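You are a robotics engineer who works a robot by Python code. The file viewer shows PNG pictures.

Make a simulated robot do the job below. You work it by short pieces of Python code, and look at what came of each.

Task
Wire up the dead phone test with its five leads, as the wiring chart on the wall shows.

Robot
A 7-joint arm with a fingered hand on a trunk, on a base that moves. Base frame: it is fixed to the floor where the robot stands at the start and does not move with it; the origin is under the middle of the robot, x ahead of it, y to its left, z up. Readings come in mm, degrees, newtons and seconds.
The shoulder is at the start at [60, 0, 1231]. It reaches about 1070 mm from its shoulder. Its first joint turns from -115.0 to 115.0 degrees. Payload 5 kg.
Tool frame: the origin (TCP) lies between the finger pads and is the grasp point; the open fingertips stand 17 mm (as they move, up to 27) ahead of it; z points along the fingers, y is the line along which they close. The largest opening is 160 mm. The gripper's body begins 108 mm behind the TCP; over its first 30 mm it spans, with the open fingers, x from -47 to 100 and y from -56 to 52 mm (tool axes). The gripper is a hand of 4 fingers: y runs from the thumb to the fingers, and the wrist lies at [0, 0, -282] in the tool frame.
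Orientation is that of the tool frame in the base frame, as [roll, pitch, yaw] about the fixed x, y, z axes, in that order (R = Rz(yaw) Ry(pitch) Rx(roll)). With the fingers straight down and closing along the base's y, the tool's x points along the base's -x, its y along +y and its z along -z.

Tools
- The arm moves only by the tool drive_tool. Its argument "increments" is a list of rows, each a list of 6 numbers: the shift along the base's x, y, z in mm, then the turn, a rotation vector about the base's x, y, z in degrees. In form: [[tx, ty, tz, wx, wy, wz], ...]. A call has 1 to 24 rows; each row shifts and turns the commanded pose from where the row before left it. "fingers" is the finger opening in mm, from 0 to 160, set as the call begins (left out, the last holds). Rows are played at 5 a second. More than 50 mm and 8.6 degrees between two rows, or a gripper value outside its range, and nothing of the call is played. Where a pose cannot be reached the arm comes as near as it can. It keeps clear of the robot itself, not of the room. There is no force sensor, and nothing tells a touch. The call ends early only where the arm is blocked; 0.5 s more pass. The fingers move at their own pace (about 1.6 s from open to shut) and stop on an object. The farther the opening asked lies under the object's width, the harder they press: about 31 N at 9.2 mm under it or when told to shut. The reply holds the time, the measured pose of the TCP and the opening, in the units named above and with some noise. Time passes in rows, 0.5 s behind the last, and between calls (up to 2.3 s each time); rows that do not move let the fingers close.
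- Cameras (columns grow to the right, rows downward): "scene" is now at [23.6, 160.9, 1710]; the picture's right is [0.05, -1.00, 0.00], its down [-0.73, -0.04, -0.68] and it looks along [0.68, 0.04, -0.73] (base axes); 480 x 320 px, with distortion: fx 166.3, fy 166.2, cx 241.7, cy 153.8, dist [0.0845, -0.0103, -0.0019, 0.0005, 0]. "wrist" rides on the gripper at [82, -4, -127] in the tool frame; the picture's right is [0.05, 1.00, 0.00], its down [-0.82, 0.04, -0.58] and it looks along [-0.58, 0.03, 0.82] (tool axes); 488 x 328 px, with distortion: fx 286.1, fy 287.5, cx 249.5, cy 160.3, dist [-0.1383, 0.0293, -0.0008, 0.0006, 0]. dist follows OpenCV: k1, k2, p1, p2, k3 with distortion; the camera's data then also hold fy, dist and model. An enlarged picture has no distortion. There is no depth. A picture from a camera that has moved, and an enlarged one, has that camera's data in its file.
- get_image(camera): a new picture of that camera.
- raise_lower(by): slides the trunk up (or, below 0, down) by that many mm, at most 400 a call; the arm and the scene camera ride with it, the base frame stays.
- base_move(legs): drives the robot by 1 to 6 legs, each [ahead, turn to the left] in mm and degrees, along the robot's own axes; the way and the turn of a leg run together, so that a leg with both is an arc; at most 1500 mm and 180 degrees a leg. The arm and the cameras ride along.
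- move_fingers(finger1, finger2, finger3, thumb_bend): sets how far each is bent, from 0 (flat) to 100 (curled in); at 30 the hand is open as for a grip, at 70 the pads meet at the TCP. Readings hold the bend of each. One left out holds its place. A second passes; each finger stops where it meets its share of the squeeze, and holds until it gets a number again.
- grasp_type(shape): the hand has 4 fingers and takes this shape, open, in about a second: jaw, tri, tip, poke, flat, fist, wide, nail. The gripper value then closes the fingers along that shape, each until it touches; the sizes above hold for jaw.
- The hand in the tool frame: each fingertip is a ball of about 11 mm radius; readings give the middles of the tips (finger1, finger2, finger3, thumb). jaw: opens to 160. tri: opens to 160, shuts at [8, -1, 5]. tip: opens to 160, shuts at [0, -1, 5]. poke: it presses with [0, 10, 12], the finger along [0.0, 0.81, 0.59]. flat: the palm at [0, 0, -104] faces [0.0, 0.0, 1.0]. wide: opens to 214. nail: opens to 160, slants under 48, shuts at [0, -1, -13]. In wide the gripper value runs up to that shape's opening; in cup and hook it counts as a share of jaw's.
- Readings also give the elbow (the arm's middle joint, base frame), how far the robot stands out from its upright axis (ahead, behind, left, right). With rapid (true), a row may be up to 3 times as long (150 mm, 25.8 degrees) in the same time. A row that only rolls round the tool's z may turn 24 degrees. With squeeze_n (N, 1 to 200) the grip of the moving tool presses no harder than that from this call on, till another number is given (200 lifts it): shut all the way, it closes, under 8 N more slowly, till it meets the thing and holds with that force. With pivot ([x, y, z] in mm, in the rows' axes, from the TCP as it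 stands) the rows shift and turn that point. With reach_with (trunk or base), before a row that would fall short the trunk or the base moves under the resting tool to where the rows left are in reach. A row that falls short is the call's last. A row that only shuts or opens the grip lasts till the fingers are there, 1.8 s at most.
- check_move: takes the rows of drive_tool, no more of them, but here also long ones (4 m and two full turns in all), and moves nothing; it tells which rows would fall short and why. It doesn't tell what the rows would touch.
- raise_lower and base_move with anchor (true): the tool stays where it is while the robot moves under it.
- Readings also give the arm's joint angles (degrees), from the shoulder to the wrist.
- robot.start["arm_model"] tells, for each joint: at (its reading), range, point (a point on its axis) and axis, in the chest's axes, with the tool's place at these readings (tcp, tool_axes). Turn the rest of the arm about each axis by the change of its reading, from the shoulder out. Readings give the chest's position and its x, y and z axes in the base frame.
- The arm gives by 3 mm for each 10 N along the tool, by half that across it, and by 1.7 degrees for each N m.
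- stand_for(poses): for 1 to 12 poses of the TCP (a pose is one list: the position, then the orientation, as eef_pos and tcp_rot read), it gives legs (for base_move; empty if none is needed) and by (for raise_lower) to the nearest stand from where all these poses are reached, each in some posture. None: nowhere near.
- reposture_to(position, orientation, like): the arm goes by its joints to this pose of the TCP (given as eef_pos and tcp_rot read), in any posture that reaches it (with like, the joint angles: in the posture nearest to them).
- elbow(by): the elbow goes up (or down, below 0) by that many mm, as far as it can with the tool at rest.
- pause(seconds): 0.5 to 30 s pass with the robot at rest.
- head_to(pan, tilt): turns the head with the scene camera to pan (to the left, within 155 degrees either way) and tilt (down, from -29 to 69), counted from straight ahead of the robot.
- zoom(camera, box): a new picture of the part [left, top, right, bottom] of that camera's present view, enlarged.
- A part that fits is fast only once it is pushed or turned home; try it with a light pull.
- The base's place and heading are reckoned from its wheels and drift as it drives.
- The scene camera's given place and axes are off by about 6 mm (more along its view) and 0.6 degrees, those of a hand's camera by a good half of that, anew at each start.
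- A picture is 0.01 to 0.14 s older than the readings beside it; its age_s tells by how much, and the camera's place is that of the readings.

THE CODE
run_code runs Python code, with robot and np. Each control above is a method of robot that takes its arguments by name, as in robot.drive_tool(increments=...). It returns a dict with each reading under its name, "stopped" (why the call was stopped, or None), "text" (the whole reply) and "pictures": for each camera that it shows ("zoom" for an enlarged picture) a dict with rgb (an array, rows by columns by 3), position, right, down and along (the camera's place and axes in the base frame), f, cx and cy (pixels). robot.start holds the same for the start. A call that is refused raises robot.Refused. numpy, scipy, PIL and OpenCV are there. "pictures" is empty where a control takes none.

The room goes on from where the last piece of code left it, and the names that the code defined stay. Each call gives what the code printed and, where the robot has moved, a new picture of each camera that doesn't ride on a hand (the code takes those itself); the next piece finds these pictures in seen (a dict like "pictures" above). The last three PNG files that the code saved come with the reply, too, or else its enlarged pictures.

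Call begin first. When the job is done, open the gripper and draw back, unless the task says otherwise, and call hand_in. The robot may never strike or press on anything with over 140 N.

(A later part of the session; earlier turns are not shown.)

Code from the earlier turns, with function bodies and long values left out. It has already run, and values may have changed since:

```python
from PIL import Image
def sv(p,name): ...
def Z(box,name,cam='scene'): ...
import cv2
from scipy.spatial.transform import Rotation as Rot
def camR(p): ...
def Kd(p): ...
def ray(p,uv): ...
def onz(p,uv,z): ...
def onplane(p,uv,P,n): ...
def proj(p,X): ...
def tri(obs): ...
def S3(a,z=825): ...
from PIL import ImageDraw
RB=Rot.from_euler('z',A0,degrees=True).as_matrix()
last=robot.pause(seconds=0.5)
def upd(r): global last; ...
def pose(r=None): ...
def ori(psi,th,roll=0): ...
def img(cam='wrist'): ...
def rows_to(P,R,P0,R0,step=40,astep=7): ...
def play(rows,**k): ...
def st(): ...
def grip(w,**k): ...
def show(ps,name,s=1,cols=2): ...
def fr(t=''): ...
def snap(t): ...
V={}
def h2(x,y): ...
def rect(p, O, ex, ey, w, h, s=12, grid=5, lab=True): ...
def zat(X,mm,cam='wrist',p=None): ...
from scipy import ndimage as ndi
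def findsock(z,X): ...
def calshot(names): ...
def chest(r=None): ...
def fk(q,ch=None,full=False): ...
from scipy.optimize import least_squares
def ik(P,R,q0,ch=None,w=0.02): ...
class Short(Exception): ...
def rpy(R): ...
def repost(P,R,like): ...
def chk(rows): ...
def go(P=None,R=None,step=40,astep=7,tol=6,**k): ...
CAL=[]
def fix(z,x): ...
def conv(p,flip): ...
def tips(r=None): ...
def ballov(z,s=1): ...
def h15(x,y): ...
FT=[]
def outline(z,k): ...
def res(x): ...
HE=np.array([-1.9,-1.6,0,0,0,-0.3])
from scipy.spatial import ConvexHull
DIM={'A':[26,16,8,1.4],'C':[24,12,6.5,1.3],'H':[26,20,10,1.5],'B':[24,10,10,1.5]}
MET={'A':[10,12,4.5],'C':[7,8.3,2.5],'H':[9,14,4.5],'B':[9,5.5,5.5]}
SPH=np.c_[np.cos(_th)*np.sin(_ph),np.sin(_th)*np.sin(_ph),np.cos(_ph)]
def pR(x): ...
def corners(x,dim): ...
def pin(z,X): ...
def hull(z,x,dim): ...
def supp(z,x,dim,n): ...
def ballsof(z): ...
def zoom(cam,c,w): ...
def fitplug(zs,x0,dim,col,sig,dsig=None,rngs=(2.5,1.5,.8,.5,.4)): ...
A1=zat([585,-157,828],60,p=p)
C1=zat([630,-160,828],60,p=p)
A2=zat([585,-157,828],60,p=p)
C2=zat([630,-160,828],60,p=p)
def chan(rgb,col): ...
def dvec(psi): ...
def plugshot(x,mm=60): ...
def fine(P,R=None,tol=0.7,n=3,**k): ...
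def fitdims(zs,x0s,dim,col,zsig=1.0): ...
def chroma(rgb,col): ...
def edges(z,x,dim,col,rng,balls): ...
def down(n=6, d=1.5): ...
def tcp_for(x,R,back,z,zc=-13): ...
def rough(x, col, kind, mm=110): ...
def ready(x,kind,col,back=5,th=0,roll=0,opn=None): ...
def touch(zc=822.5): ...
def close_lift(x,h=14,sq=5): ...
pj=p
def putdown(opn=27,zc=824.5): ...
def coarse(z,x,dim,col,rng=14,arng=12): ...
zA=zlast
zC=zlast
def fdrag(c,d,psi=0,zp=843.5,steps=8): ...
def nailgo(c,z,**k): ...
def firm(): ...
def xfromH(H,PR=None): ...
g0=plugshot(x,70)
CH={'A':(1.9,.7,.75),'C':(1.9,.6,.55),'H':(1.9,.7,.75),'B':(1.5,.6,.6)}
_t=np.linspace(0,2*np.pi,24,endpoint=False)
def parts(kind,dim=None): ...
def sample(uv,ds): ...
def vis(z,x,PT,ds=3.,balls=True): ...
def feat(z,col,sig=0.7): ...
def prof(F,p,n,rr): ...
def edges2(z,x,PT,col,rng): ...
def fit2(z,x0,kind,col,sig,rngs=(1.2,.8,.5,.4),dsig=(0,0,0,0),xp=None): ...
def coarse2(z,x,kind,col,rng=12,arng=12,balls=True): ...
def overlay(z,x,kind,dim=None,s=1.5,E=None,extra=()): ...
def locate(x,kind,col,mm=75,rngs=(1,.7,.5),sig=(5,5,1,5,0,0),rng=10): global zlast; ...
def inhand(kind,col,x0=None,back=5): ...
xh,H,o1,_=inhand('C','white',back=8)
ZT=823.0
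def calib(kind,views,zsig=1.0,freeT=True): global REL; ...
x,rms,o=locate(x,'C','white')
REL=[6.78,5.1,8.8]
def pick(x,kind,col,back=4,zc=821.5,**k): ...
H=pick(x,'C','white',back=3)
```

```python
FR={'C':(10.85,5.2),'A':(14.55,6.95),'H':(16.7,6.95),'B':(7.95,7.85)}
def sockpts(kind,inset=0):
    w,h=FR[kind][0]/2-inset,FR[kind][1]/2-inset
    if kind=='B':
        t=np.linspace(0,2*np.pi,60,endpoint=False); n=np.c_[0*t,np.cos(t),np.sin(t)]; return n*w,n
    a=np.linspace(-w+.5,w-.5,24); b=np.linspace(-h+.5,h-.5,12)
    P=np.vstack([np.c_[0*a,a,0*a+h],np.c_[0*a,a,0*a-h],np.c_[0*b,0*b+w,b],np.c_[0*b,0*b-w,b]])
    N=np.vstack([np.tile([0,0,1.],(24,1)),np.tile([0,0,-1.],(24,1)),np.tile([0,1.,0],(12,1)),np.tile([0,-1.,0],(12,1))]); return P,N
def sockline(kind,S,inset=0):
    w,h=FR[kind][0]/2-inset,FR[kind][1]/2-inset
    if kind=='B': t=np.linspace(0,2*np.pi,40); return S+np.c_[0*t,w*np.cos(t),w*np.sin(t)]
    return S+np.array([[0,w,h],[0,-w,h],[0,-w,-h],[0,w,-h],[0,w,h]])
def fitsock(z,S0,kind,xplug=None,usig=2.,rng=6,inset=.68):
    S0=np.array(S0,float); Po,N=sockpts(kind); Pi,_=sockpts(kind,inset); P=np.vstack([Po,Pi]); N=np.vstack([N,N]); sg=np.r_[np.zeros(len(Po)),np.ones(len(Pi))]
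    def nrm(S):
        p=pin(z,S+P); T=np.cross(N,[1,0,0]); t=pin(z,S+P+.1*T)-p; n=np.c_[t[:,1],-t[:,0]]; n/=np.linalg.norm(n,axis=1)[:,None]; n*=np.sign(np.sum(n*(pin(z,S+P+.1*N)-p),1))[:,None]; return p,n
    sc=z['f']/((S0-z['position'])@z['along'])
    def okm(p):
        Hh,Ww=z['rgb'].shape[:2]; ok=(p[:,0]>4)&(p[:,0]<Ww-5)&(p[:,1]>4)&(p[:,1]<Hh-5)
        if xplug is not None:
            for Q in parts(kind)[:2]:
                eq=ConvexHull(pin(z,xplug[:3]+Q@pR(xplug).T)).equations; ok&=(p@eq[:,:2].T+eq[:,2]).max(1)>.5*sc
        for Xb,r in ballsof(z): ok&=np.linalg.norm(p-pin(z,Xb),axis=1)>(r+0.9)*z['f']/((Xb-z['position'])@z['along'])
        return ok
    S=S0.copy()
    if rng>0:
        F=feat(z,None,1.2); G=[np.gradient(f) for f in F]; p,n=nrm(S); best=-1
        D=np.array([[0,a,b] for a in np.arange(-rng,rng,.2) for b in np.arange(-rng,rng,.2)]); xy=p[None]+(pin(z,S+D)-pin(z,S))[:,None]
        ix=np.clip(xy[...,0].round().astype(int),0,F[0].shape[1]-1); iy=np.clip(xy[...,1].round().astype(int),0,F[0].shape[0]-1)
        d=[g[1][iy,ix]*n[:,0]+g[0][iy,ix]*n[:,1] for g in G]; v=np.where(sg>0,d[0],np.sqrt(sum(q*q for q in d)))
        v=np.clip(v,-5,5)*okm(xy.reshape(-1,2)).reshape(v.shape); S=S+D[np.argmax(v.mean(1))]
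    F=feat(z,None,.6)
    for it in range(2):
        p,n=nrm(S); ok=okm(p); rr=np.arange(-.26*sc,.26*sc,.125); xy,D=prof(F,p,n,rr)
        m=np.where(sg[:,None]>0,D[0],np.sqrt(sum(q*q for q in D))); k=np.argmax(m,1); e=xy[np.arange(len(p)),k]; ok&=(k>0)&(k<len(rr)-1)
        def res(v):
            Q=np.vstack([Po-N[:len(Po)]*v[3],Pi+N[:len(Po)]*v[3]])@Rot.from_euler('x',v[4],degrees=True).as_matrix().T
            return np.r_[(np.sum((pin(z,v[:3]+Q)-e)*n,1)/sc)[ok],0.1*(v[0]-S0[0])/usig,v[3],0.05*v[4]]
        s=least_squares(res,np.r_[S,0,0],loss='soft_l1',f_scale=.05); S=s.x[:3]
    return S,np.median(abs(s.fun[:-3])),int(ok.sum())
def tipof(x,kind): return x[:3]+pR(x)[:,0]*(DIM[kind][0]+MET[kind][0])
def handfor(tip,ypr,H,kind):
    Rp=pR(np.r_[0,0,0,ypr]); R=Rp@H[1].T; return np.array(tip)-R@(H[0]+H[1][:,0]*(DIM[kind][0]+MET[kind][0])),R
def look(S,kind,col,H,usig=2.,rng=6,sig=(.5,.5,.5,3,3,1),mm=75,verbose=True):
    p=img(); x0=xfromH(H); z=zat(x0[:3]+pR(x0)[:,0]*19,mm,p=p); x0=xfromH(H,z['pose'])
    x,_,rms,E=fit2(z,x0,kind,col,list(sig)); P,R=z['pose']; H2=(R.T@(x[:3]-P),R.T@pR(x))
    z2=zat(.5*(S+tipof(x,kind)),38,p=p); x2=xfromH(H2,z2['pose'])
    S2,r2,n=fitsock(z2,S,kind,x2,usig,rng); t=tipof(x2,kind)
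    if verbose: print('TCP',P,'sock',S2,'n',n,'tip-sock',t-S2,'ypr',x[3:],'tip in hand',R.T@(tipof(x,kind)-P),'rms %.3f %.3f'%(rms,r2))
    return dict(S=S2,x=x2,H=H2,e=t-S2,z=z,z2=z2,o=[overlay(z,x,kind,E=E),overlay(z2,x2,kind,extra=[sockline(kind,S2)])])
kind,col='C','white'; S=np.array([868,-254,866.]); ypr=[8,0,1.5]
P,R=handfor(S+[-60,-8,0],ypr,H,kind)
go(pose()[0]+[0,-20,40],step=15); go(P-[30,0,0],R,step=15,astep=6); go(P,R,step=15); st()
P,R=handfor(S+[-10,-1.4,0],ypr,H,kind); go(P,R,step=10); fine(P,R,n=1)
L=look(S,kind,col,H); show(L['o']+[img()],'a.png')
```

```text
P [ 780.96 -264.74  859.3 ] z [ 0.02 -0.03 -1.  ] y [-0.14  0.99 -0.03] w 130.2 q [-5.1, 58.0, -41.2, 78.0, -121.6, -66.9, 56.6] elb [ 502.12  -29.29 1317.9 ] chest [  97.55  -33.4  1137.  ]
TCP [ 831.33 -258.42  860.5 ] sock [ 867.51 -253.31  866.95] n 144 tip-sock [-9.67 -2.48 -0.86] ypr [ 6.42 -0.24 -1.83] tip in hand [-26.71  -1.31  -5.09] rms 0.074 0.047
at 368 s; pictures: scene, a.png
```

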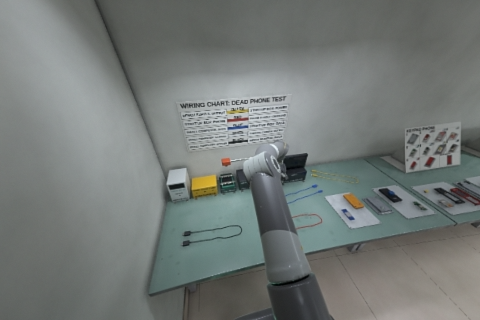

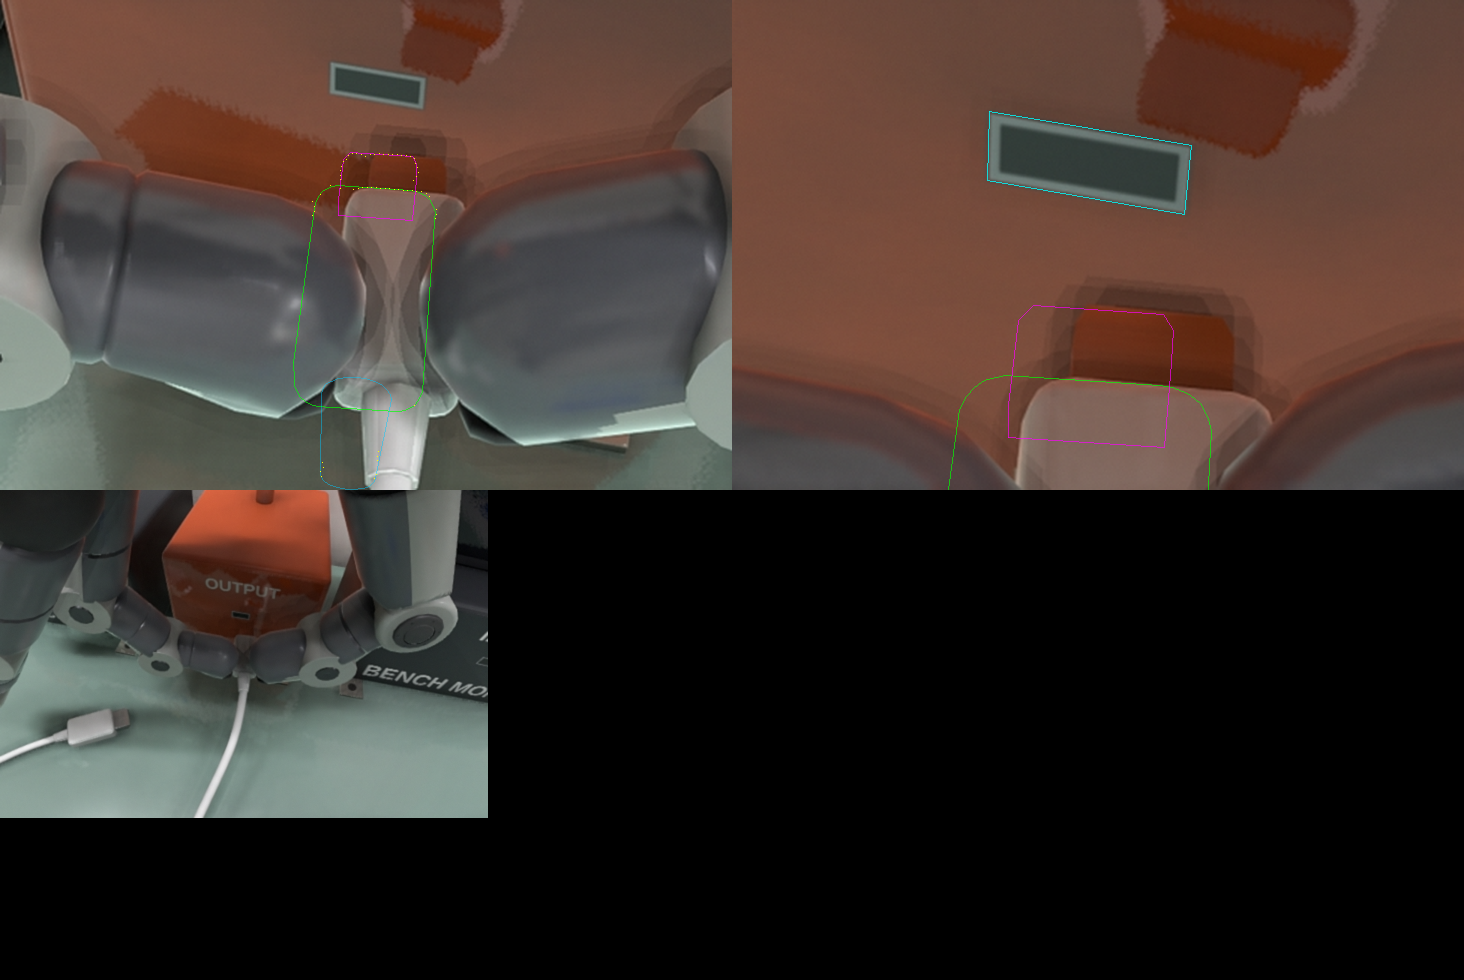

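```python
def coarseH(z,x,kind,col,rng=5):
    F=feat(z,col,1.5); G=[np.gradient(f) for f in F]; lim=np.percentile(np.sqrt(sum(g[0]**2+g[1]**2 for g in G)),93); PT=parts(kind); best=(-1e9,x)
    Rt=z['pose'][1]; D=np.array([Rt@[a,b,0] for a in np.arange(-2,2.1,.25) for b in np.arange(-rng,rng+.1,.25)])
    for da in (-3,0,3):
        y=x.copy(); y[3]+=da; S,sc=vis(z,y,PT,4.,False); p=np.vstack([s[0] for s in S]); n=np.vstack([s[1] for s in S]); c=y[:3]+pR(y)[:,0]*12
        xy=p[None]+(pin(z,c+D)-pin(z,c))[:,None]; ix=np.clip(xy[...,0].round().astype(int),0,F[0].shape[1]-1); iy=np.clip(xy[...,1].round().astype(int),0,F[0].shape[0]-1)
        ok=np.ones(ix.shape,bool)
        for Xb,r in ballsof(z): ok&=np.linalg.norm(xy-pin(z,Xb),axis=2)>(r+1.2)*z['f']/((Xb-z['position'])@z['along'])
        v=np.sqrt(sum((g[1][iy,ix]*n[:,0]+g[0][iy,ix]*n[:,1])**2 for g in G)); s_=(np.minimum(v,lim)*ok).sum(1)/ok.sum(1); k=np.argmax(s_)
        if s_[k]>best[0]: y[:3]+=D[k]; best=(s_[k],y)
    return best[1]
def look(S,kind,col,H,usig=2.,rng=6,sig=(.7,.7,.7,3,3,1),mm=75,verbose=True,crs=0):
    p=img(); x0=xfromH(H); z=zat(x0[:3]+pR(x0)[:,0]*17,mm,p=p); x0=xfromH(H,z['pose'])
    if crs: x0=coarseH(z,x0,kind,col,crs)
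    x,_,rms,E=fit2(z,x0,kind,col,list(sig),rngs=(.9,.6,.4,.3)); P,R=z['pose']; H2=(R.T@(x[:3]-P),R.T@pR(x))
    z2=zat(.5*(S+tipof(x,kind)),38,p=p); x2=xfromH(H2,z2['pose'])
    S2,r2,n=fitsock(z2,S,kind,x2,usig,rng); t=tipof(x2,kind)
    if verbose: print('TCP',P,'sock',S2,'n',n,'tip-sock',t-S2,'ypr',x[3:],'tip in hand',R.T@(tipof(x,kind)-P),'rms %.3f %.3f'%(rms,r2))
    return dict(S=S2,x=x2,H=H2,e=t-S2,z=z,z2=z2,o=[overlay(z,x,kind,E=E),overlay(z2,x2,kind,extra=[sockline(kind,S2)])])
fr(); L=look(S,kind,col,H,crs=6); o=L['o']; H1=L['H']
for i in range(3):
    upd(robot.pause(seconds=3)); fr(); L=look(S,kind,col,L['H'],crs=2)
show(o+L['o'],'a.png')
```

```text
fingers 130.2 [[30.2, 125.4, -15.3], [0.4, 10.6, -10.9], [-29.7, 127.0, -16.4], [0.0, -17.0, -13.5]] [0.0, 74.0, 0.0, 59.0]
TCP [ 831.33 -258.42  860.5 ] sock [ 867.53 -253.33  866.93] n 144 tip-sock [-9.73 -5.3  -0.2 ] ypr [8.2  0.47 2.78] tip in hand [-26.28  -4.14  -5.63] rms 0.018 0.047
 fingers 130.2 [[30.2, 125.4, -15.3], [0.4, 10.6, -10.9], [-29.7, 127.0, -16.4], [0.0, -17.0, -13.5]] [0.0, 74.0, 0.0, 59.0]
TCP [ 831.2  -258.48  860.4 ] sock [ 867.48 -253.31  866.95] n 144 tip-sock [-9.7  -5.34 -0.29] ypr [8.16 0.91 2.89] tip in hand [-26.4   -4.1   -5.66] rms 0.017 0.047
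 fingers 130.2 [[30.2, 125.4, -15.3], [0.4, 10.6, -10.9], [-29.7, 127.0, -16.4], [0.0, -17.0, -13.5]] [0.0, 74.0, 0.0, 59.0]
TCP [ 831.2  -258.48  860.4 ] sock [ 867.41 -253.31  867.  ] n 144 tip-sock [-9.59 -5.32 -0.37] ypr [8.17 1.02 3.06] tip in hand [-26.43  -4.09  -5.63] rms 0.018 0.046
 fingers 130.2 [[30.2, 125.4, -15.3], [0.4, 10.6, -10.9], [-29.7, 127.0, -16.4], [0.0, -17.0, -13.5]] [0.0, 74.0, 0.0, 59.0]
TCP [ 831.2  -258.48  860.4 ] sock [ 867.49 -253.3   866.95] n 144 tip-sock [-9.66 -5.33 -0.3 ] ypr [8.17 1.11 3.32] tip in hand [-26.44  -4.09  -5.65] rms 0.027 0.048
at 377 s; pictures: scene, a.png
```

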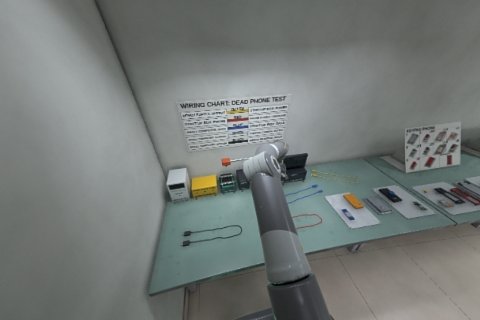

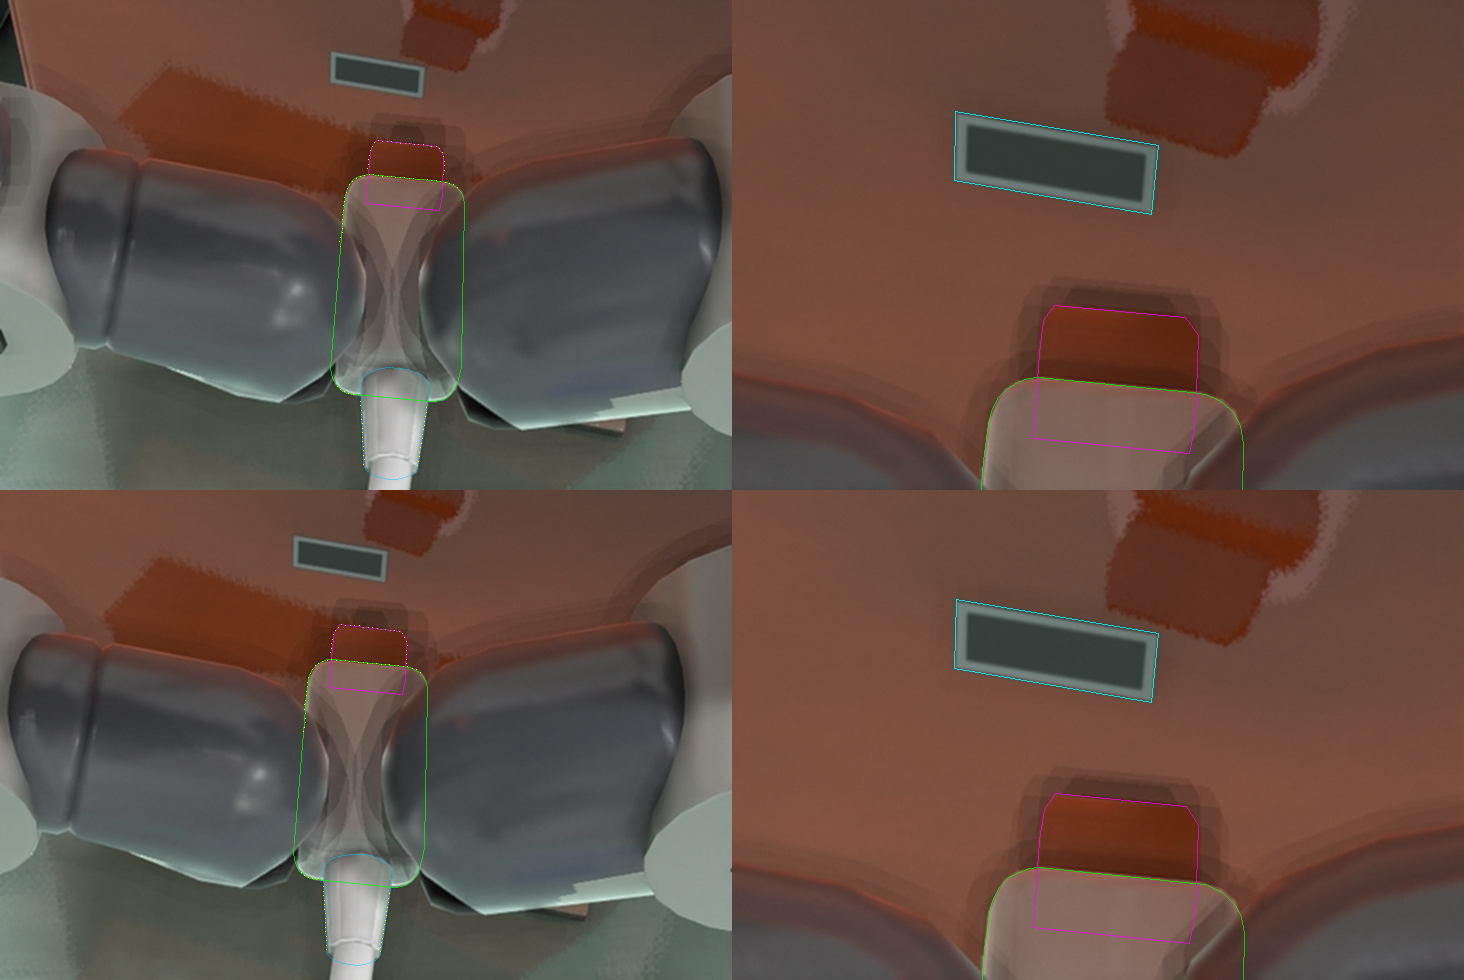

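```python
def mirror_lines(z,x,kind,u):
    out=[]
    for Q in parts(kind)[:2]:
        X=x[:3]+Q@pR(x).T; X[:,0]=2*u-X[:,0]; h=ConvexHull(pin(z,X)); out.append(X[np.r_[h.vertices,h.vertices[0]]])
    return out
def mov(d,dr=(0,0,0),n=1,**k):
    return play([[float(v) for v in np.r_[RB@np.array(d,float)/n,RB@np.array(dr,float)/n]]]*n+[[0]*6],**k)
def ovm(L): return overlay(L['z2'],L['x'],kind,extra=[sockline(kind,L['S'])]+mirror_lines(L['z2'],L['x'],kind,L['S'][0]))
o=[ovm(L)]; S=L['S']
mov([4.7,5.33-0.6,0],n=2); L=look(S,kind,col,L['H'],crs=2); o.append(ovm(L))
mov(np.array([-3,-.4,0])-L['e']); L=look(S,kind,col,L['H'],crs=2); o.append(ovm(L)); o.append(np.array(Image.fromarray(L['z2']['rgb']).resize((732,490),Image.LANCZOS)))
show(o,'a.png')
```

```text
TCP [ 834.93 -255.19  860.4 ] sock [ 867.21 -250.74  865.47] n 144 tip-sock [-6.2  -1.35  0.33] ypr [9.57 0.   3.1 ] tip in hand [-26.33  -0.77  -4.96] rms 0.033 0.047
TCP [ 838.29 -254.94  861.2 ] sock [ 867.87 -254.04  868.41] n 112 tip-sock [-2.37 -1.06 -0.25] ypr [8.06 0.69 2.84] tip in hand [-27.02  -4.24  -6.39] rms 0.021 0.042
at 378 s; pictures: scene, a.png
```

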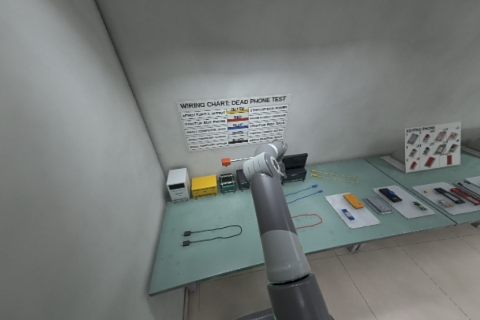

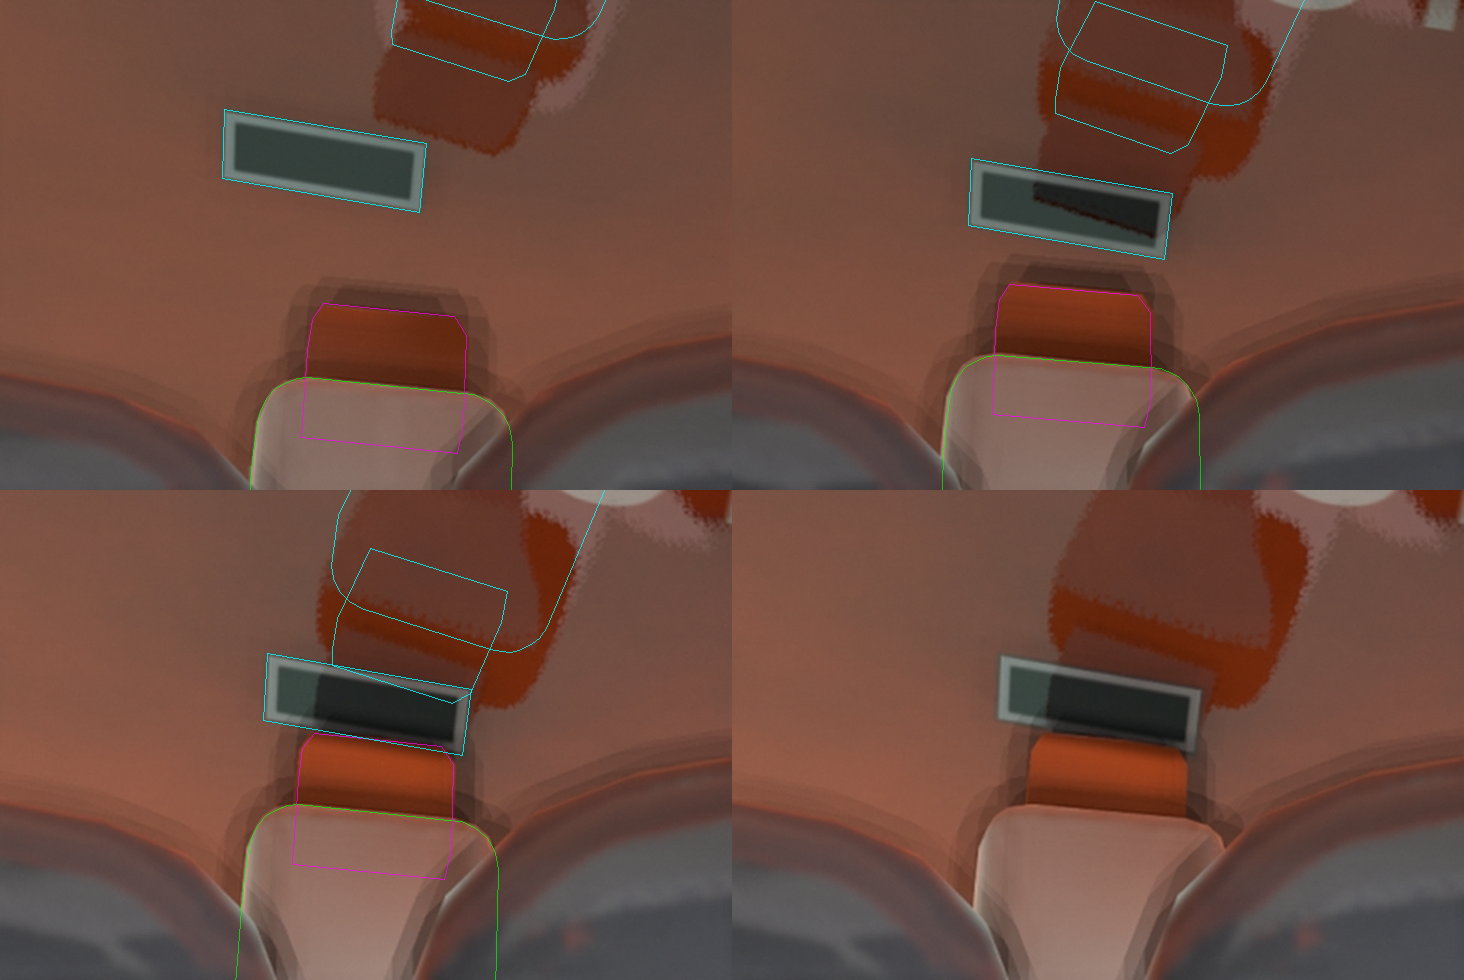

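```python
def camrel(z):
    P,R=z['pose']; return R.T@(z['position']-P), Rot.from_matrix(R.T@camR(z)).as_euler('xyz',degrees=True), z['f'],z['cx'],z['cy']
for n,z in (('g0',g0),('A1',A1),('zA',zA),('Lz',L['z']),('Lz2',L['z2']),('pj',pj)): print(n,*camrel(z))
r=robot.zoom(camera='wrist',box=[200,100,300,167]); print(r.keys()); print(r['text']); print({k:v.tolist() if hasattr(v,'tolist') else v for k,v in r['pictures']['zoom'].items() if k!='rgb'})
p=img(); print(*camrel(p))
show([pj,p],'a.png',1.5)
```

```text
g0 [  80.5    -1.32 -128.6 ] [ 35.32   0.24 -93.18] 1062.0 218.2 185.8
A1 [  81.11   -4.28 -128.19] [ 35.3    0.25 -93.39] 1732.3 403.3 -166.0
zA [  78.59   -1.87 -128.38] [ 35.38   0.12 -93.35] 1698.8 116.80000000000001 169.8
Lz [  80.76   -5.37 -130.05] [ 35.4    0.09 -93.21] 998.6 237.6 184.6
Lz2 [  80.76   -5.37 -130.05] [ 35.4    0.09 -93.21] 2071.8 191.7 374.3
pj [  82.17   -3.21 -129.02] [ 35.28   0.19 -93.3 ] 286.1 237.5 166.7
dict_keys(['stopped', 'text', '4.83 times; it has an f, cx and cy of its own', 'pictures'])
4.83 times; it has an f, cx and cy of its own
{'position': [801.9, -17.1, 989.2], 'right': [-0.491, 0.8704, -0.0359], 'down': [0.6924, 0.4151, 0.5901], 'along': [0.5286, 0.2649, -0.8065], 'f': 1382.5, 'cx': 241.6, 'cy': 293.8, 'age_s': 0.081}
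[  80.76   -5.37 -130.05] [ 35.4    0.09 -93.21] 286.1 237.5 166.7
at 378 s; pictures: a.png
```

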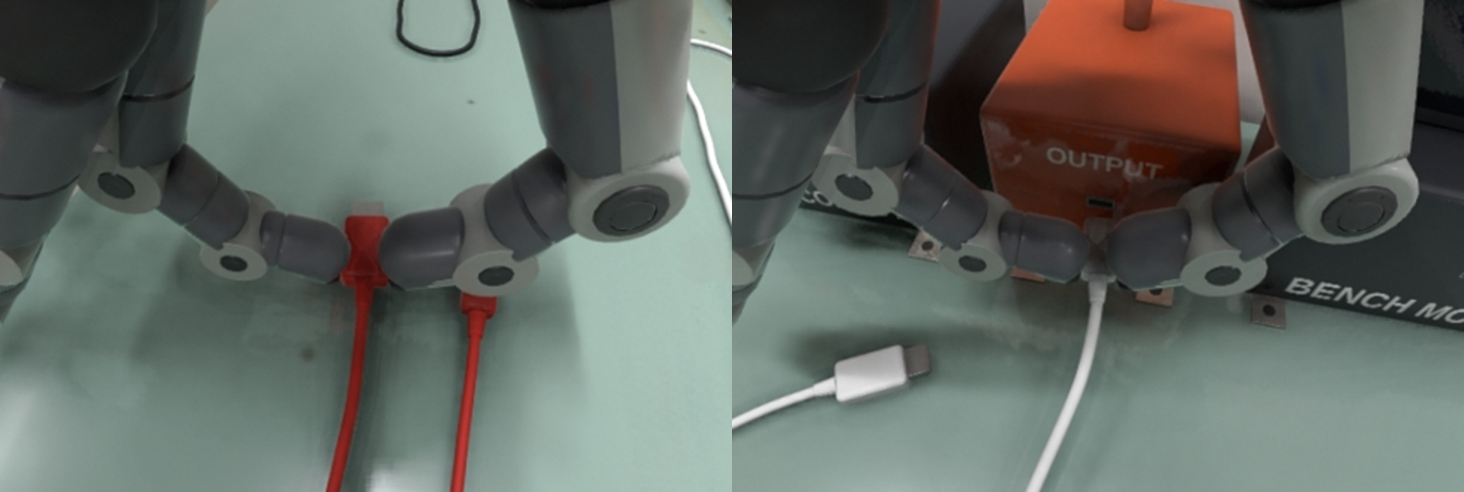

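```python
cs=[]
for k,z,t,w in FT:
    q=fix(z,HE); cs.append(np.r_[camrel(q)[0],camrel(q)[1]])
print(np.array(cs)[::2])
allz=[v for v in V.values()]
c0=np.mean([camrel(z)[0] for z in allz]+[camrel(f[1])[0] for f in FT[:1]]+[camrel(c[1])[0] for c in CAL[::3]],0); print('raw mean',c0, np.std([camrel(c[1])[0] for c in CAL[::3]],0))
CM_R=Rot.from_matrix([z['pose'][1].T@camR(z) for z in (g0,A1,zA,zC,pj,L['z'],C1,A2)]).mean().as_matrix()
CM_P=np.mean(cs,0)[:3]; al=CM_R[:,2]; CM_P=CM_P+al*((c0-CM_P)@al); print(CM_P)
def tie(q):
    if q['cam']=='wrist':
        P,R=q['pose']; q['position']=P+R@CM_P; q['right'],q['down'],q['along']=(R@CM_R).T
    return q
_img1,_zoom1=img,zoom
def img(cam='wrist'): return tie(_img1(cam))
def zoom(cam,c,w): return tie(_zoom1(cam,c,w))
L=look(S,kind,col,L['H'],crs=5); L=look(L['S'],kind,col,L['H'],crs=1); show(L['o'],'a.png')
```

```text
[[  81.75   -3.28 -128.05   35.25    0.18  -93.25]
 [  81.75   -3.28 -128.05   35.25    0.18  -93.25]
 [  81.75   -3.28 -128.05   35.25    0.18  -93.25]
 [  81.75   -3.28 -128.05   35.25    0.19  -93.26]
 [  81.75   -3.28 -128.05   35.25    0.19  -93.26]
 [  81.75   -3.28 -128.05   35.25    0.18  -93.25]]
raw mean [  81.28   -4.95 -127.32] [1.1  0.89 0.88]
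[  81.28   -3.26 -127.39]
TCP [ 838.29 -254.94  861.2 ] sock [ 866.98 -252.17  865.42] n 113 tip-sock [-3.13 -1.13  0.56] ypr [ 8.15 -0.2   2.93] tip in hand [-25.6   -2.14  -4.3 ] rms 0.017 0.040
TCP [ 838.29 -254.94  861.2 ] sock [ 867.   -252.18  865.4 ] n 112 tip-sock [-3.03 -1.11  0.47] ypr [ 8.13 -0.03  2.91] tip in hand [-25.73  -2.14  -4.18] rms 0.024 0.038
at 378 s; pictures: a.png
```

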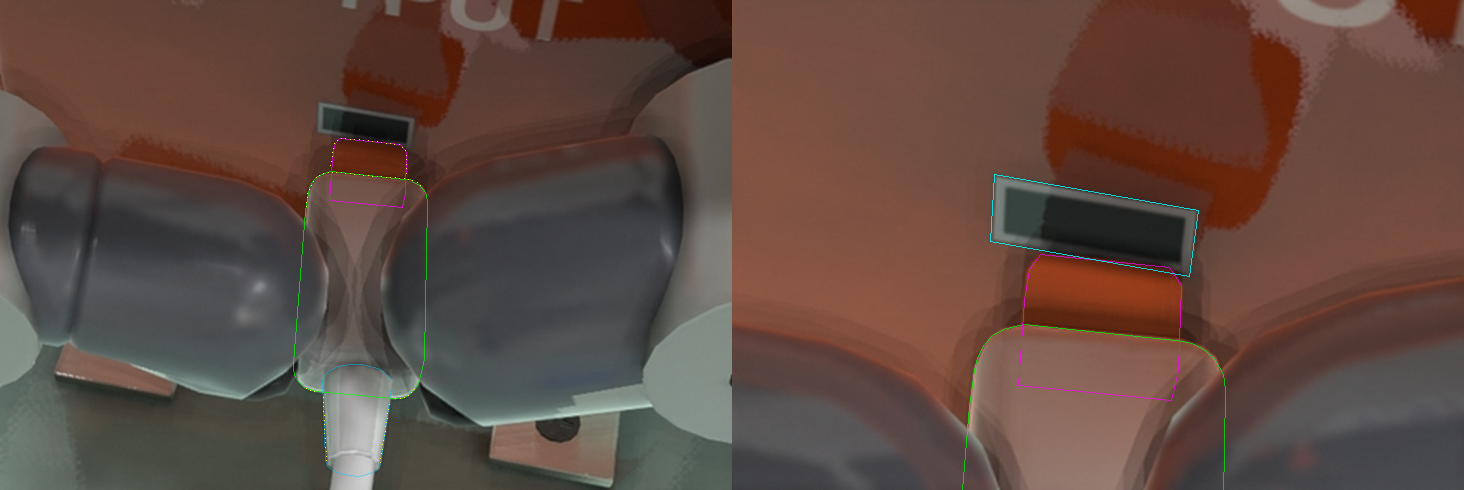

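```python
def raw(z,s=1.5): return np.array(Image.fromarray(z['rgb']).resize((int(488*s),int(327*s)),Image.LANCZOS))
o=[]
mov([1.5,0.95,-0.1]); L=look(L['S'],kind,col,L['H'],rng=3); o.append(L['o'][1])
mov([1.5,-L['e'][1],0]); L=look(L['S'],kind,col,L['H'],rng=3); o.append(L['o'][1])
mov([1.5,0.2,0]); L=look(L['S'],kind,col,L['H'],rng=3); o.append(L['o'][1]); o.append(raw(L['z2']))
show(o,'a.png')
```

```text
TCP [ 838.66 -254.12  860.5 ] sock [ 867.5  -251.78  864.55] n 113 tip-sock [-3.06 -0.8   0.45] ypr [ 7.96 -0.06  3.06] tip in hand [-25.8   -2.21  -4.07] rms 0.023 0.037
TCP [ 838.82 -253.96  860.3 ] sock [ 868.36 -252.23  863.95] n 119 tip-sock [-3.49 -0.11  0.69] ypr [7.91 0.93 2.85] tip in hand [-26.1   -2.07  -3.86] rms 0.029 0.051
TCP [ 838.82 -253.96  860.1 ] sock [ 868.14 -252.21  864.11] n 117 tip-sock [-3.15 -0.06  0.37] ypr [7.93 1.5  2.67] tip in hand [-26.22  -2.03  -3.85] rms 0.024 0.049
at 380 s; pictures: scene, a.png
```

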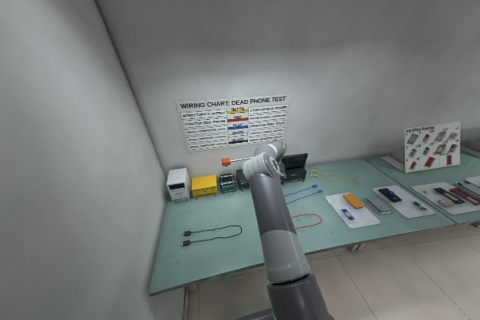

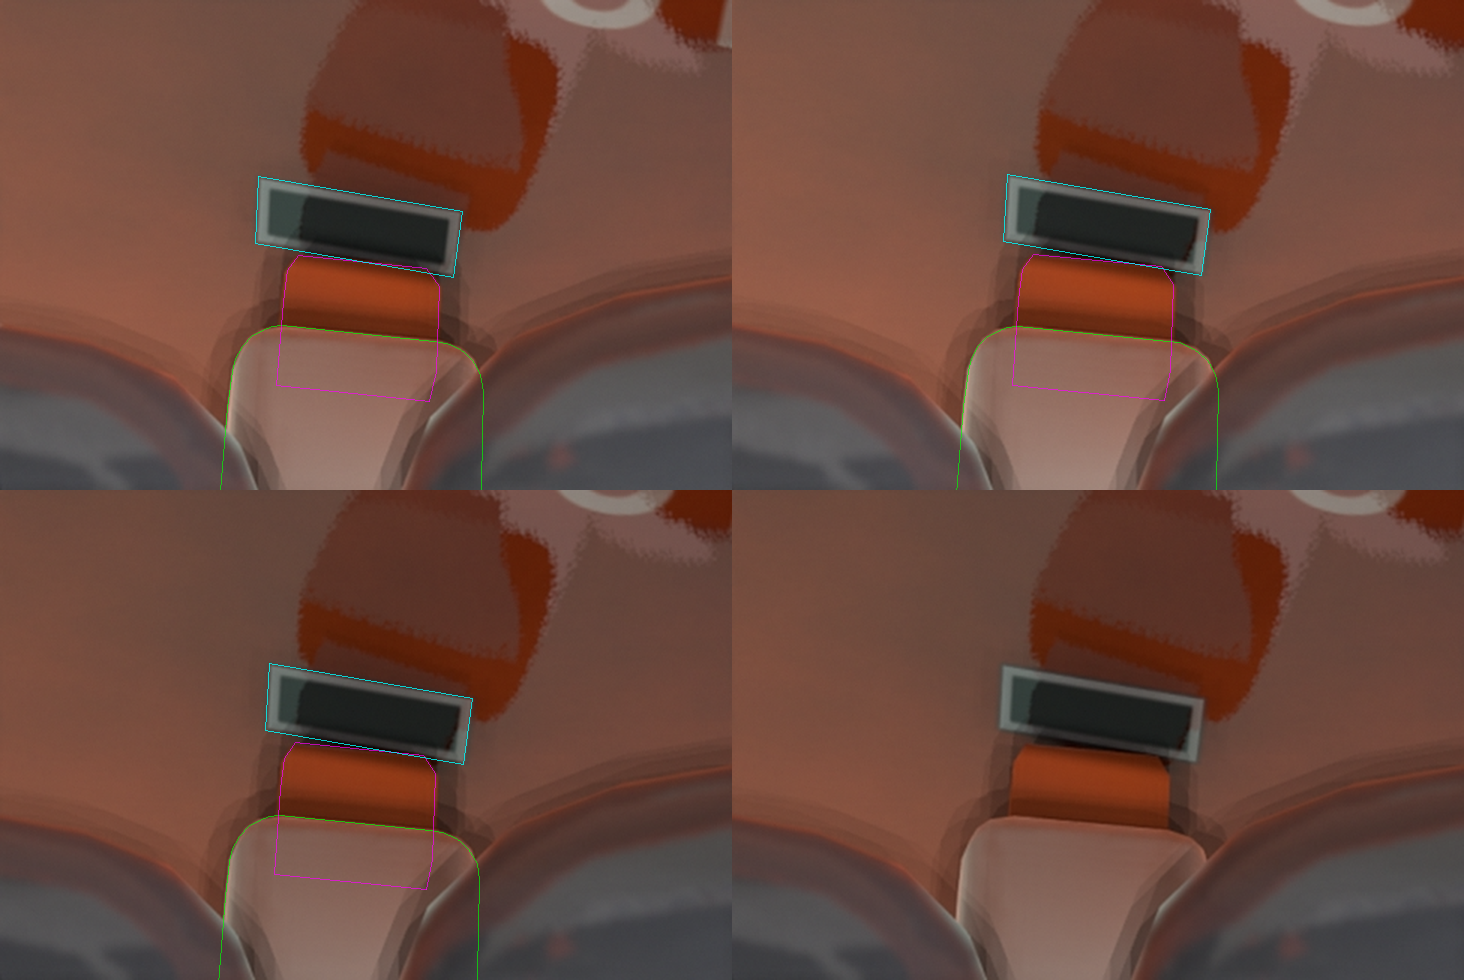

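```python
def hang(R=None):
    R=pose()[1] if R is None else R
    e=Rot.from_matrix(R@np.diag([-1,1,-1.])).as_euler('ZYX',degrees=True); return e*[1,-1,1]
print(hang(),hang(R)); st(); print(tips()); print(last['text'])
s=img('scene'); a=zat([850,-230,900],420,'scene',s)
p=img()
show([a,p],'a.png',1.6)
mov([-4,0,0]); print(hang()); L=look(L['S'],kind,col,L['H'],rng=3)
mov([-2,0,0]); print(hang()); L=look(L['S'],kind,col,L['H'],rng=3)
```

```text
[ 7.8  1.  -2.2] [ 7.96  0.93 -2.1 ]
P [ 838.82 -253.96  860.1 ] z [ 0.02 -0.04 -1.  ] y [-0.13  0.99 -0.04] w 130.1 q [-2.9, 64.3, -40.2, 63.1, -120.4, -74.5, 66.7] elb [ 520.25  -41.96 1281.6 ] chest [  99.32  -34.41 1137.4 ]
[[ 791.64 -133.35  870.05]
 [ 837.17 -240.97  870.01]
 [ 850.74 -123.6   872.13]
 [ 840.81 -270.31  874.24]]
t: 380.4
eef_pos: [876.1, 23.8, 860.1]
tcp_rot: [-177.8, 1.0, -153.8]
width: 130.1
shape: fingers
bend: [0.0, 74.0, 0.0, 59.0]
fingertips: [[30.2, 125.4, -15.3], [-0.3, 12.7, -10.4], [-29.7, 127.0, -16.4], [0.0, -17.0, -13.5]]
joint angles: [-2.9, 64.3, -40.2, 63.1, -120.4, -74.5, 66.7]
elbow: [506.9, 124.4, 1281.6]
joints allow a turn about the tool's z of: [100.0, -250.0]
trunk travel left (down, up): [-747.0, 243.0]
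robot x, y, heading: [102.3, 0.1, 18.3]
stands out: [790.0, 302.0, 345.0, 345.0]
chest position: [105.1, -1.3, 1137.4]
chest axes: [[0.9507, 0.31, 0.0008], [-0.31, 0.9507, 0.0], [-0.0008, -0.0003, 1.0]]
head pan, tilt: [-12.0, 34.9]
[ 7.8  1.  -2.1]
TCP [ 838.76 -253.83  860.2 ] sock [ 868.6  -252.25  863.72] n 119 tip-sock [-3.48  0.01  0.69] ypr [7.83 1.79 2.75] tip in hand [-26.41  -2.14  -3.67] rms 0.030 0.048
[ 7.8  1.2 -2.1]
TCP [ 837.02 -252.41  860.8 ] sock [ 866.35 -252.17  864.83] n 121 tip-sock [-2.96  1.39  0.07] ypr [7.93 1.5  2.82] tip in hand [-26.43  -2.1   -3.47] rms 0.015 0.055
at 381 s; pictures: scene, a.png
```

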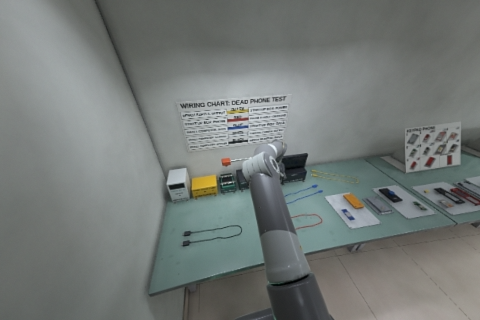

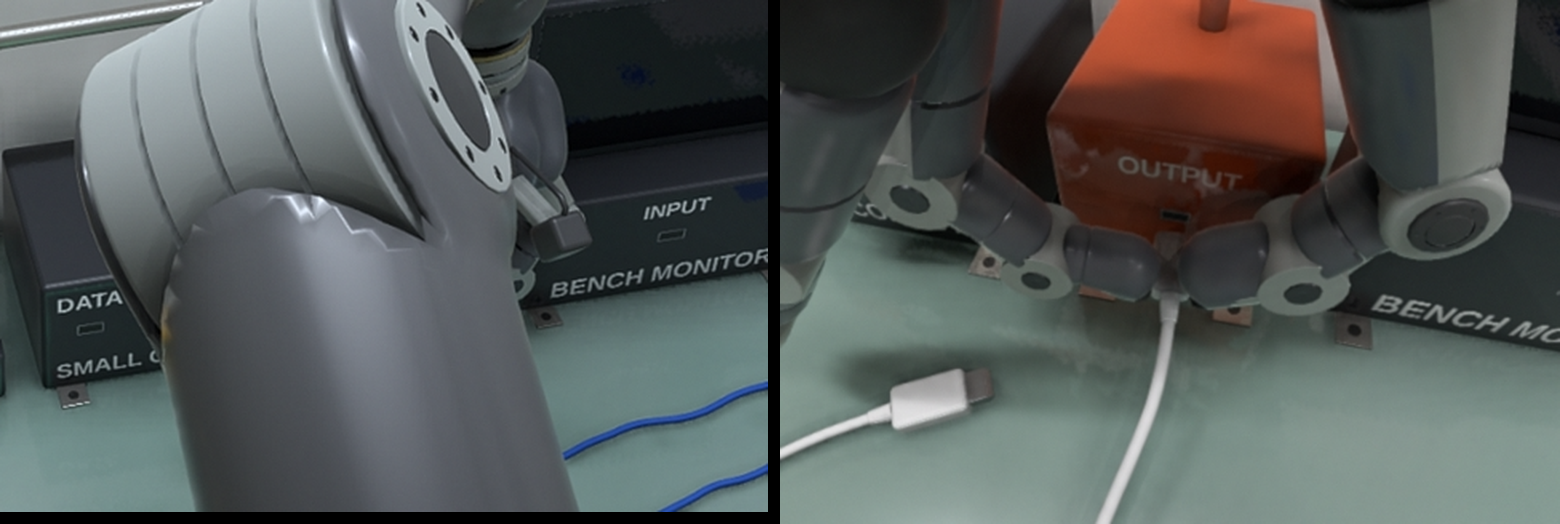

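```python
k=1.028; al=CM_R[:,2]; old=CM_P.copy(); CM_P=CM_P-4.0*al
for q in 'AC':
    DIM[q]=[v*k for v in DIM[q]]; MET[q]=[v*k for v in MET[q]]; CH[q]=tuple(v*k for v in CH[q])
REL=[v*k for v in REL]; print(DIM,MET)
H=(CM_P+k*(L['H'][0]-old),L['H'][1]); S=L['S']-4*pose()[1]@al
mov([-2,0,0]); L=look(S,kind,col,H,rng=3); o=[L['o'][1]]
mov([0,-.4-L['e'][1],-L['e'][2]]); L=look(L['S'],kind,col,L['H'],rng=3); o.append(L['o'][1])
show(o,'a.png')
```

```text
{'A': [28.4756, 17.219, 9.252, 2.6728], 'C': [np.float64(25.277830484890316), np.float64(13.0140780421159), np.float64(8.13426080012548), np.float64(2.5908755016470697)], 'H': [26, 20, 10, 1.5], 'B': [24, 10, 10, 1.5]} {'A': [9.2006, 11.9248, 4.626], 'C': [np.float64(6.793329324660171), np.float64(8.101117493201508), np.float64(2.5154891641898693)], 'H': [9, 14, 4.5], 'B': [9, 5.5, 5.5]}
TCP [ 835.   -253.11  859.7 ] sock [ 864.62 -253.39  867.15] n 144 tip-sock [-2.71  1.89 -3.41] ypr [7.91 1.09 2.76] tip in hand [-26.96  -2.19  -3.4 ] rms 0.010 0.046
TCP [ 834.08 -255.54  865.7 ] sock [ 863.09 -253.35  869.28] n 100 tip-sock [-2.14 -0.58  0.49] ypr [7.91 1.01 2.87] tip in hand [-26.92  -2.19  -3.48] rms 0.019 0.021
at 383 s; pictures: scene, a.png
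```

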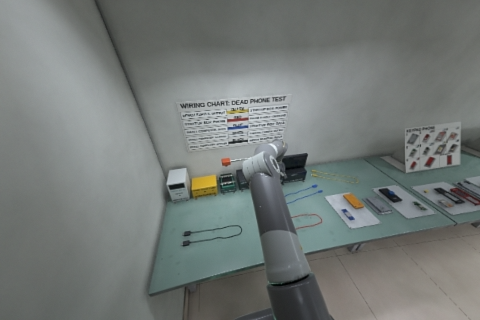

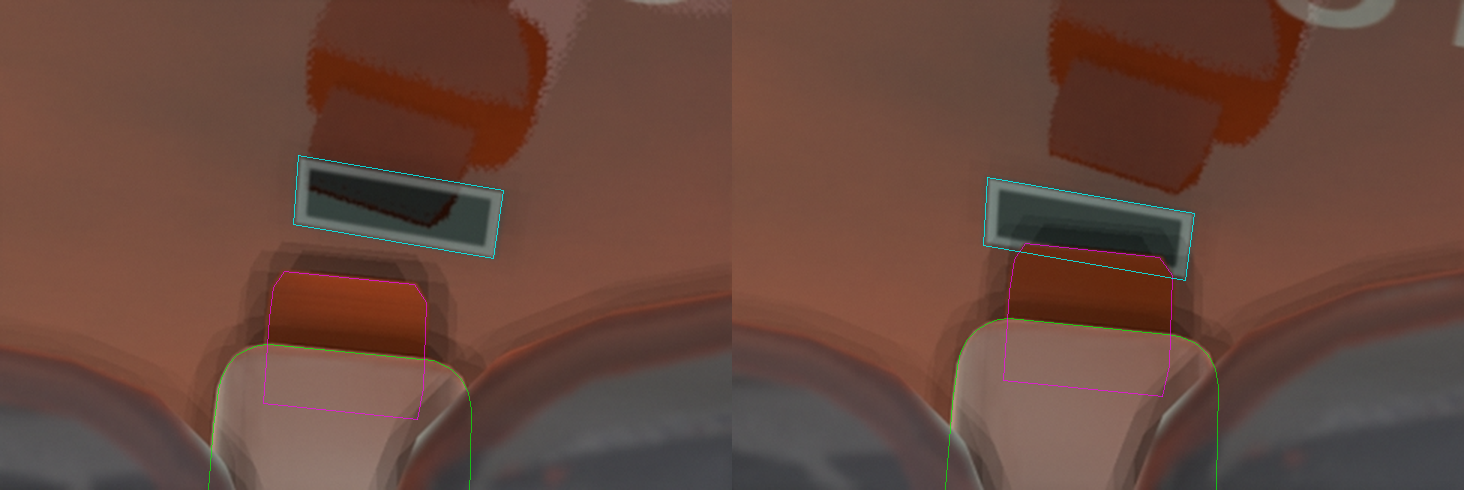

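```python
o=[]
mov([1.2,0.3,-0.9]); L=look(L['S'],kind,col,L['H'],rng=3); o.append(raw(L['z2']))
mov([1.5,0.0,0]); L=look(L['S'],kind,col,L['H'],rng=3); o.append(raw(L['z2']))
mov([1.5,0.2,0]); L=look(L['S'],kind,col,L['H'],rng=3); o.append(raw(L['z2'])); o.append(L['o'][1])
show(o,'a.png')
```

```text
TCP [ 834.52 -254.53  863.  ] sock [ 863.1  -252.85  867.69] n 101 tip-sock [-1.87 -0.12 -0.5 ] ypr [7.84 0.63 2.97] tip in hand [-26.74  -2.21  -3.59] rms 0.018 0.029
TCP [ 838.48 -254.37  863.  ] sock [ 864.93 -252.73  867.37] n 93 tip-sock [ 0.6  -0.09 -0.77] ypr [8.04 1.18 3.57] tip in hand [-27.08  -2.25  -3.  ] rms 0.020 0.027
TCP [ 838.19 -254.27  863.7 ] sock [ 864.02 -252.88  868.19] n 97 tip-sock [ 1.17  0.21 -0.82] ypr [8.16 0.95 3.76] tip in hand [-27.02  -2.24  -3.07] rms 0.014 0.027
at 384 s; pictures: scene, a.png
```

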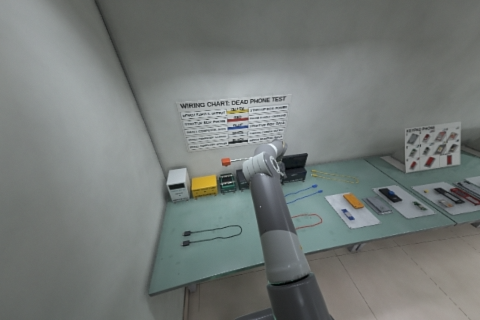

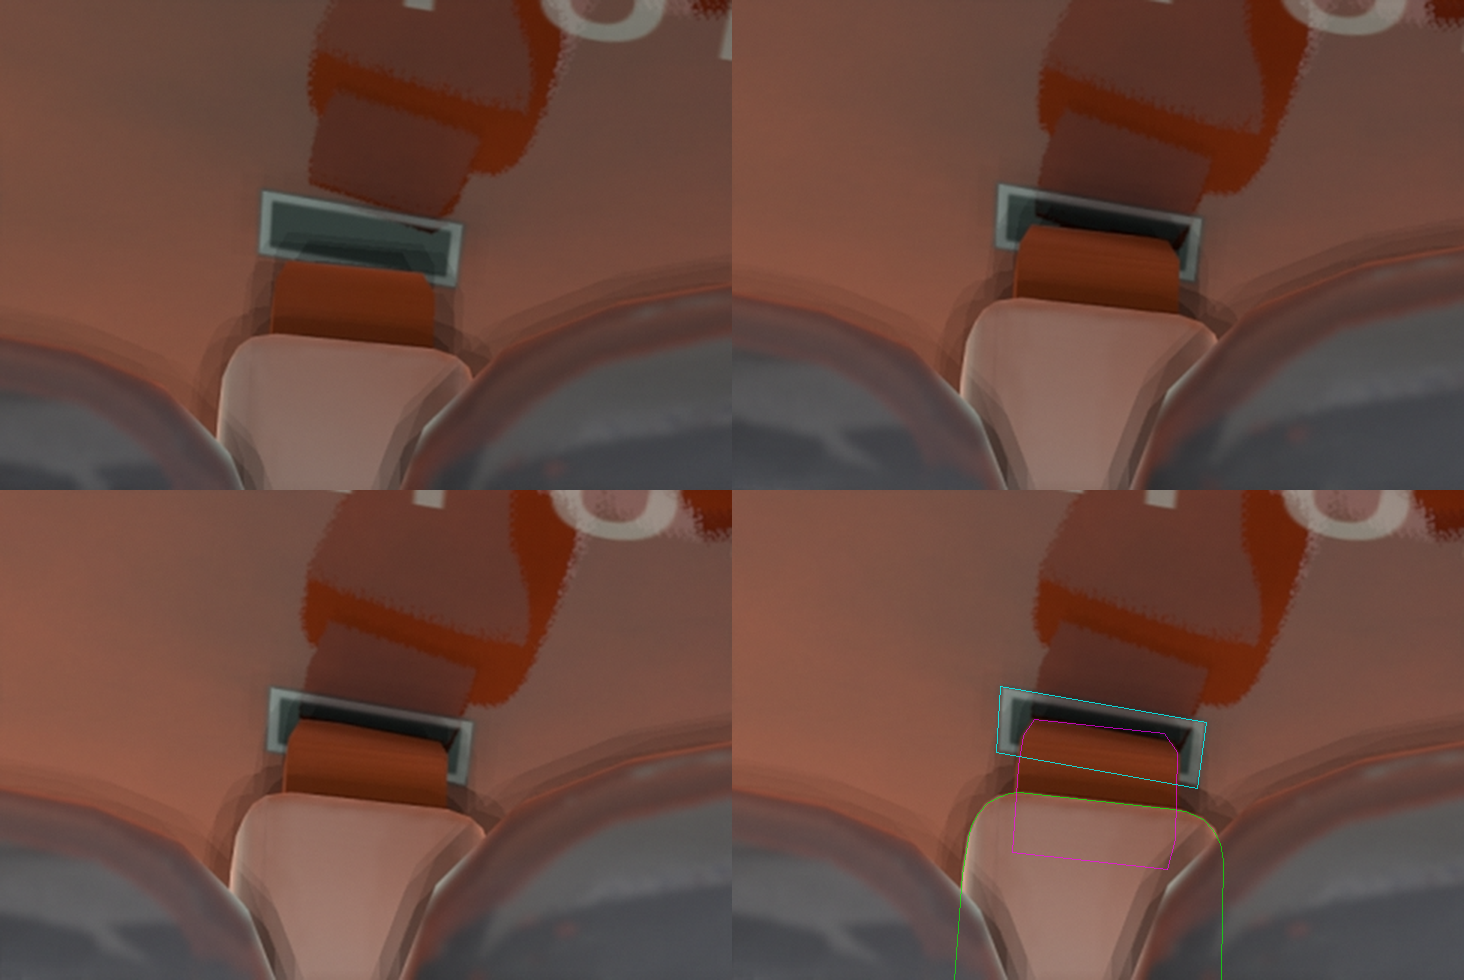

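```python
o=[]
for i in range(3):
    mov([1.5,0.1,0]); L=look(L['S'],kind,col,L['H'],rng=3); print(hang()); o.append(raw(L['z2']))
o.append(L['o'][1]); show(o,'a.png')
```

```text
TCP [ 840.15 -254.08  863.6 ] sock [ 864.71 -253.03  868.72] n 80 tip-sock [0.23 0.33 0.55] ypr [ 8.03 -2.63  3.84] tip in hand [-24.86  -2.23  -5.07] rms 0.023 0.018
[ 7.9  1.2 -2.2]
TCP [ 840.5  -253.99  863.4 ] sock [ 864.65 -252.99  868.43] n 74 tip-sock [-0.09  0.3   0.98] ypr [ 8.02 -4.41  3.98] tip in hand [-24.12  -2.23  -5.46] rms 0.033 0.020
[ 7.9  1.1 -2.2]
TCP [ 840.91 -254.34  864.  ] sock [ 864.43 -253.22  868.97] n 46 tip-sock [0.77 0.31 1.18] ypr [ 8.01 -2.98  3.77] tip in hand [-24.37  -2.09  -5.61] rms 0.021 0.019
[ 7.8  1.1 -2.1]
at 386 s; pictures: scene, a.png
```

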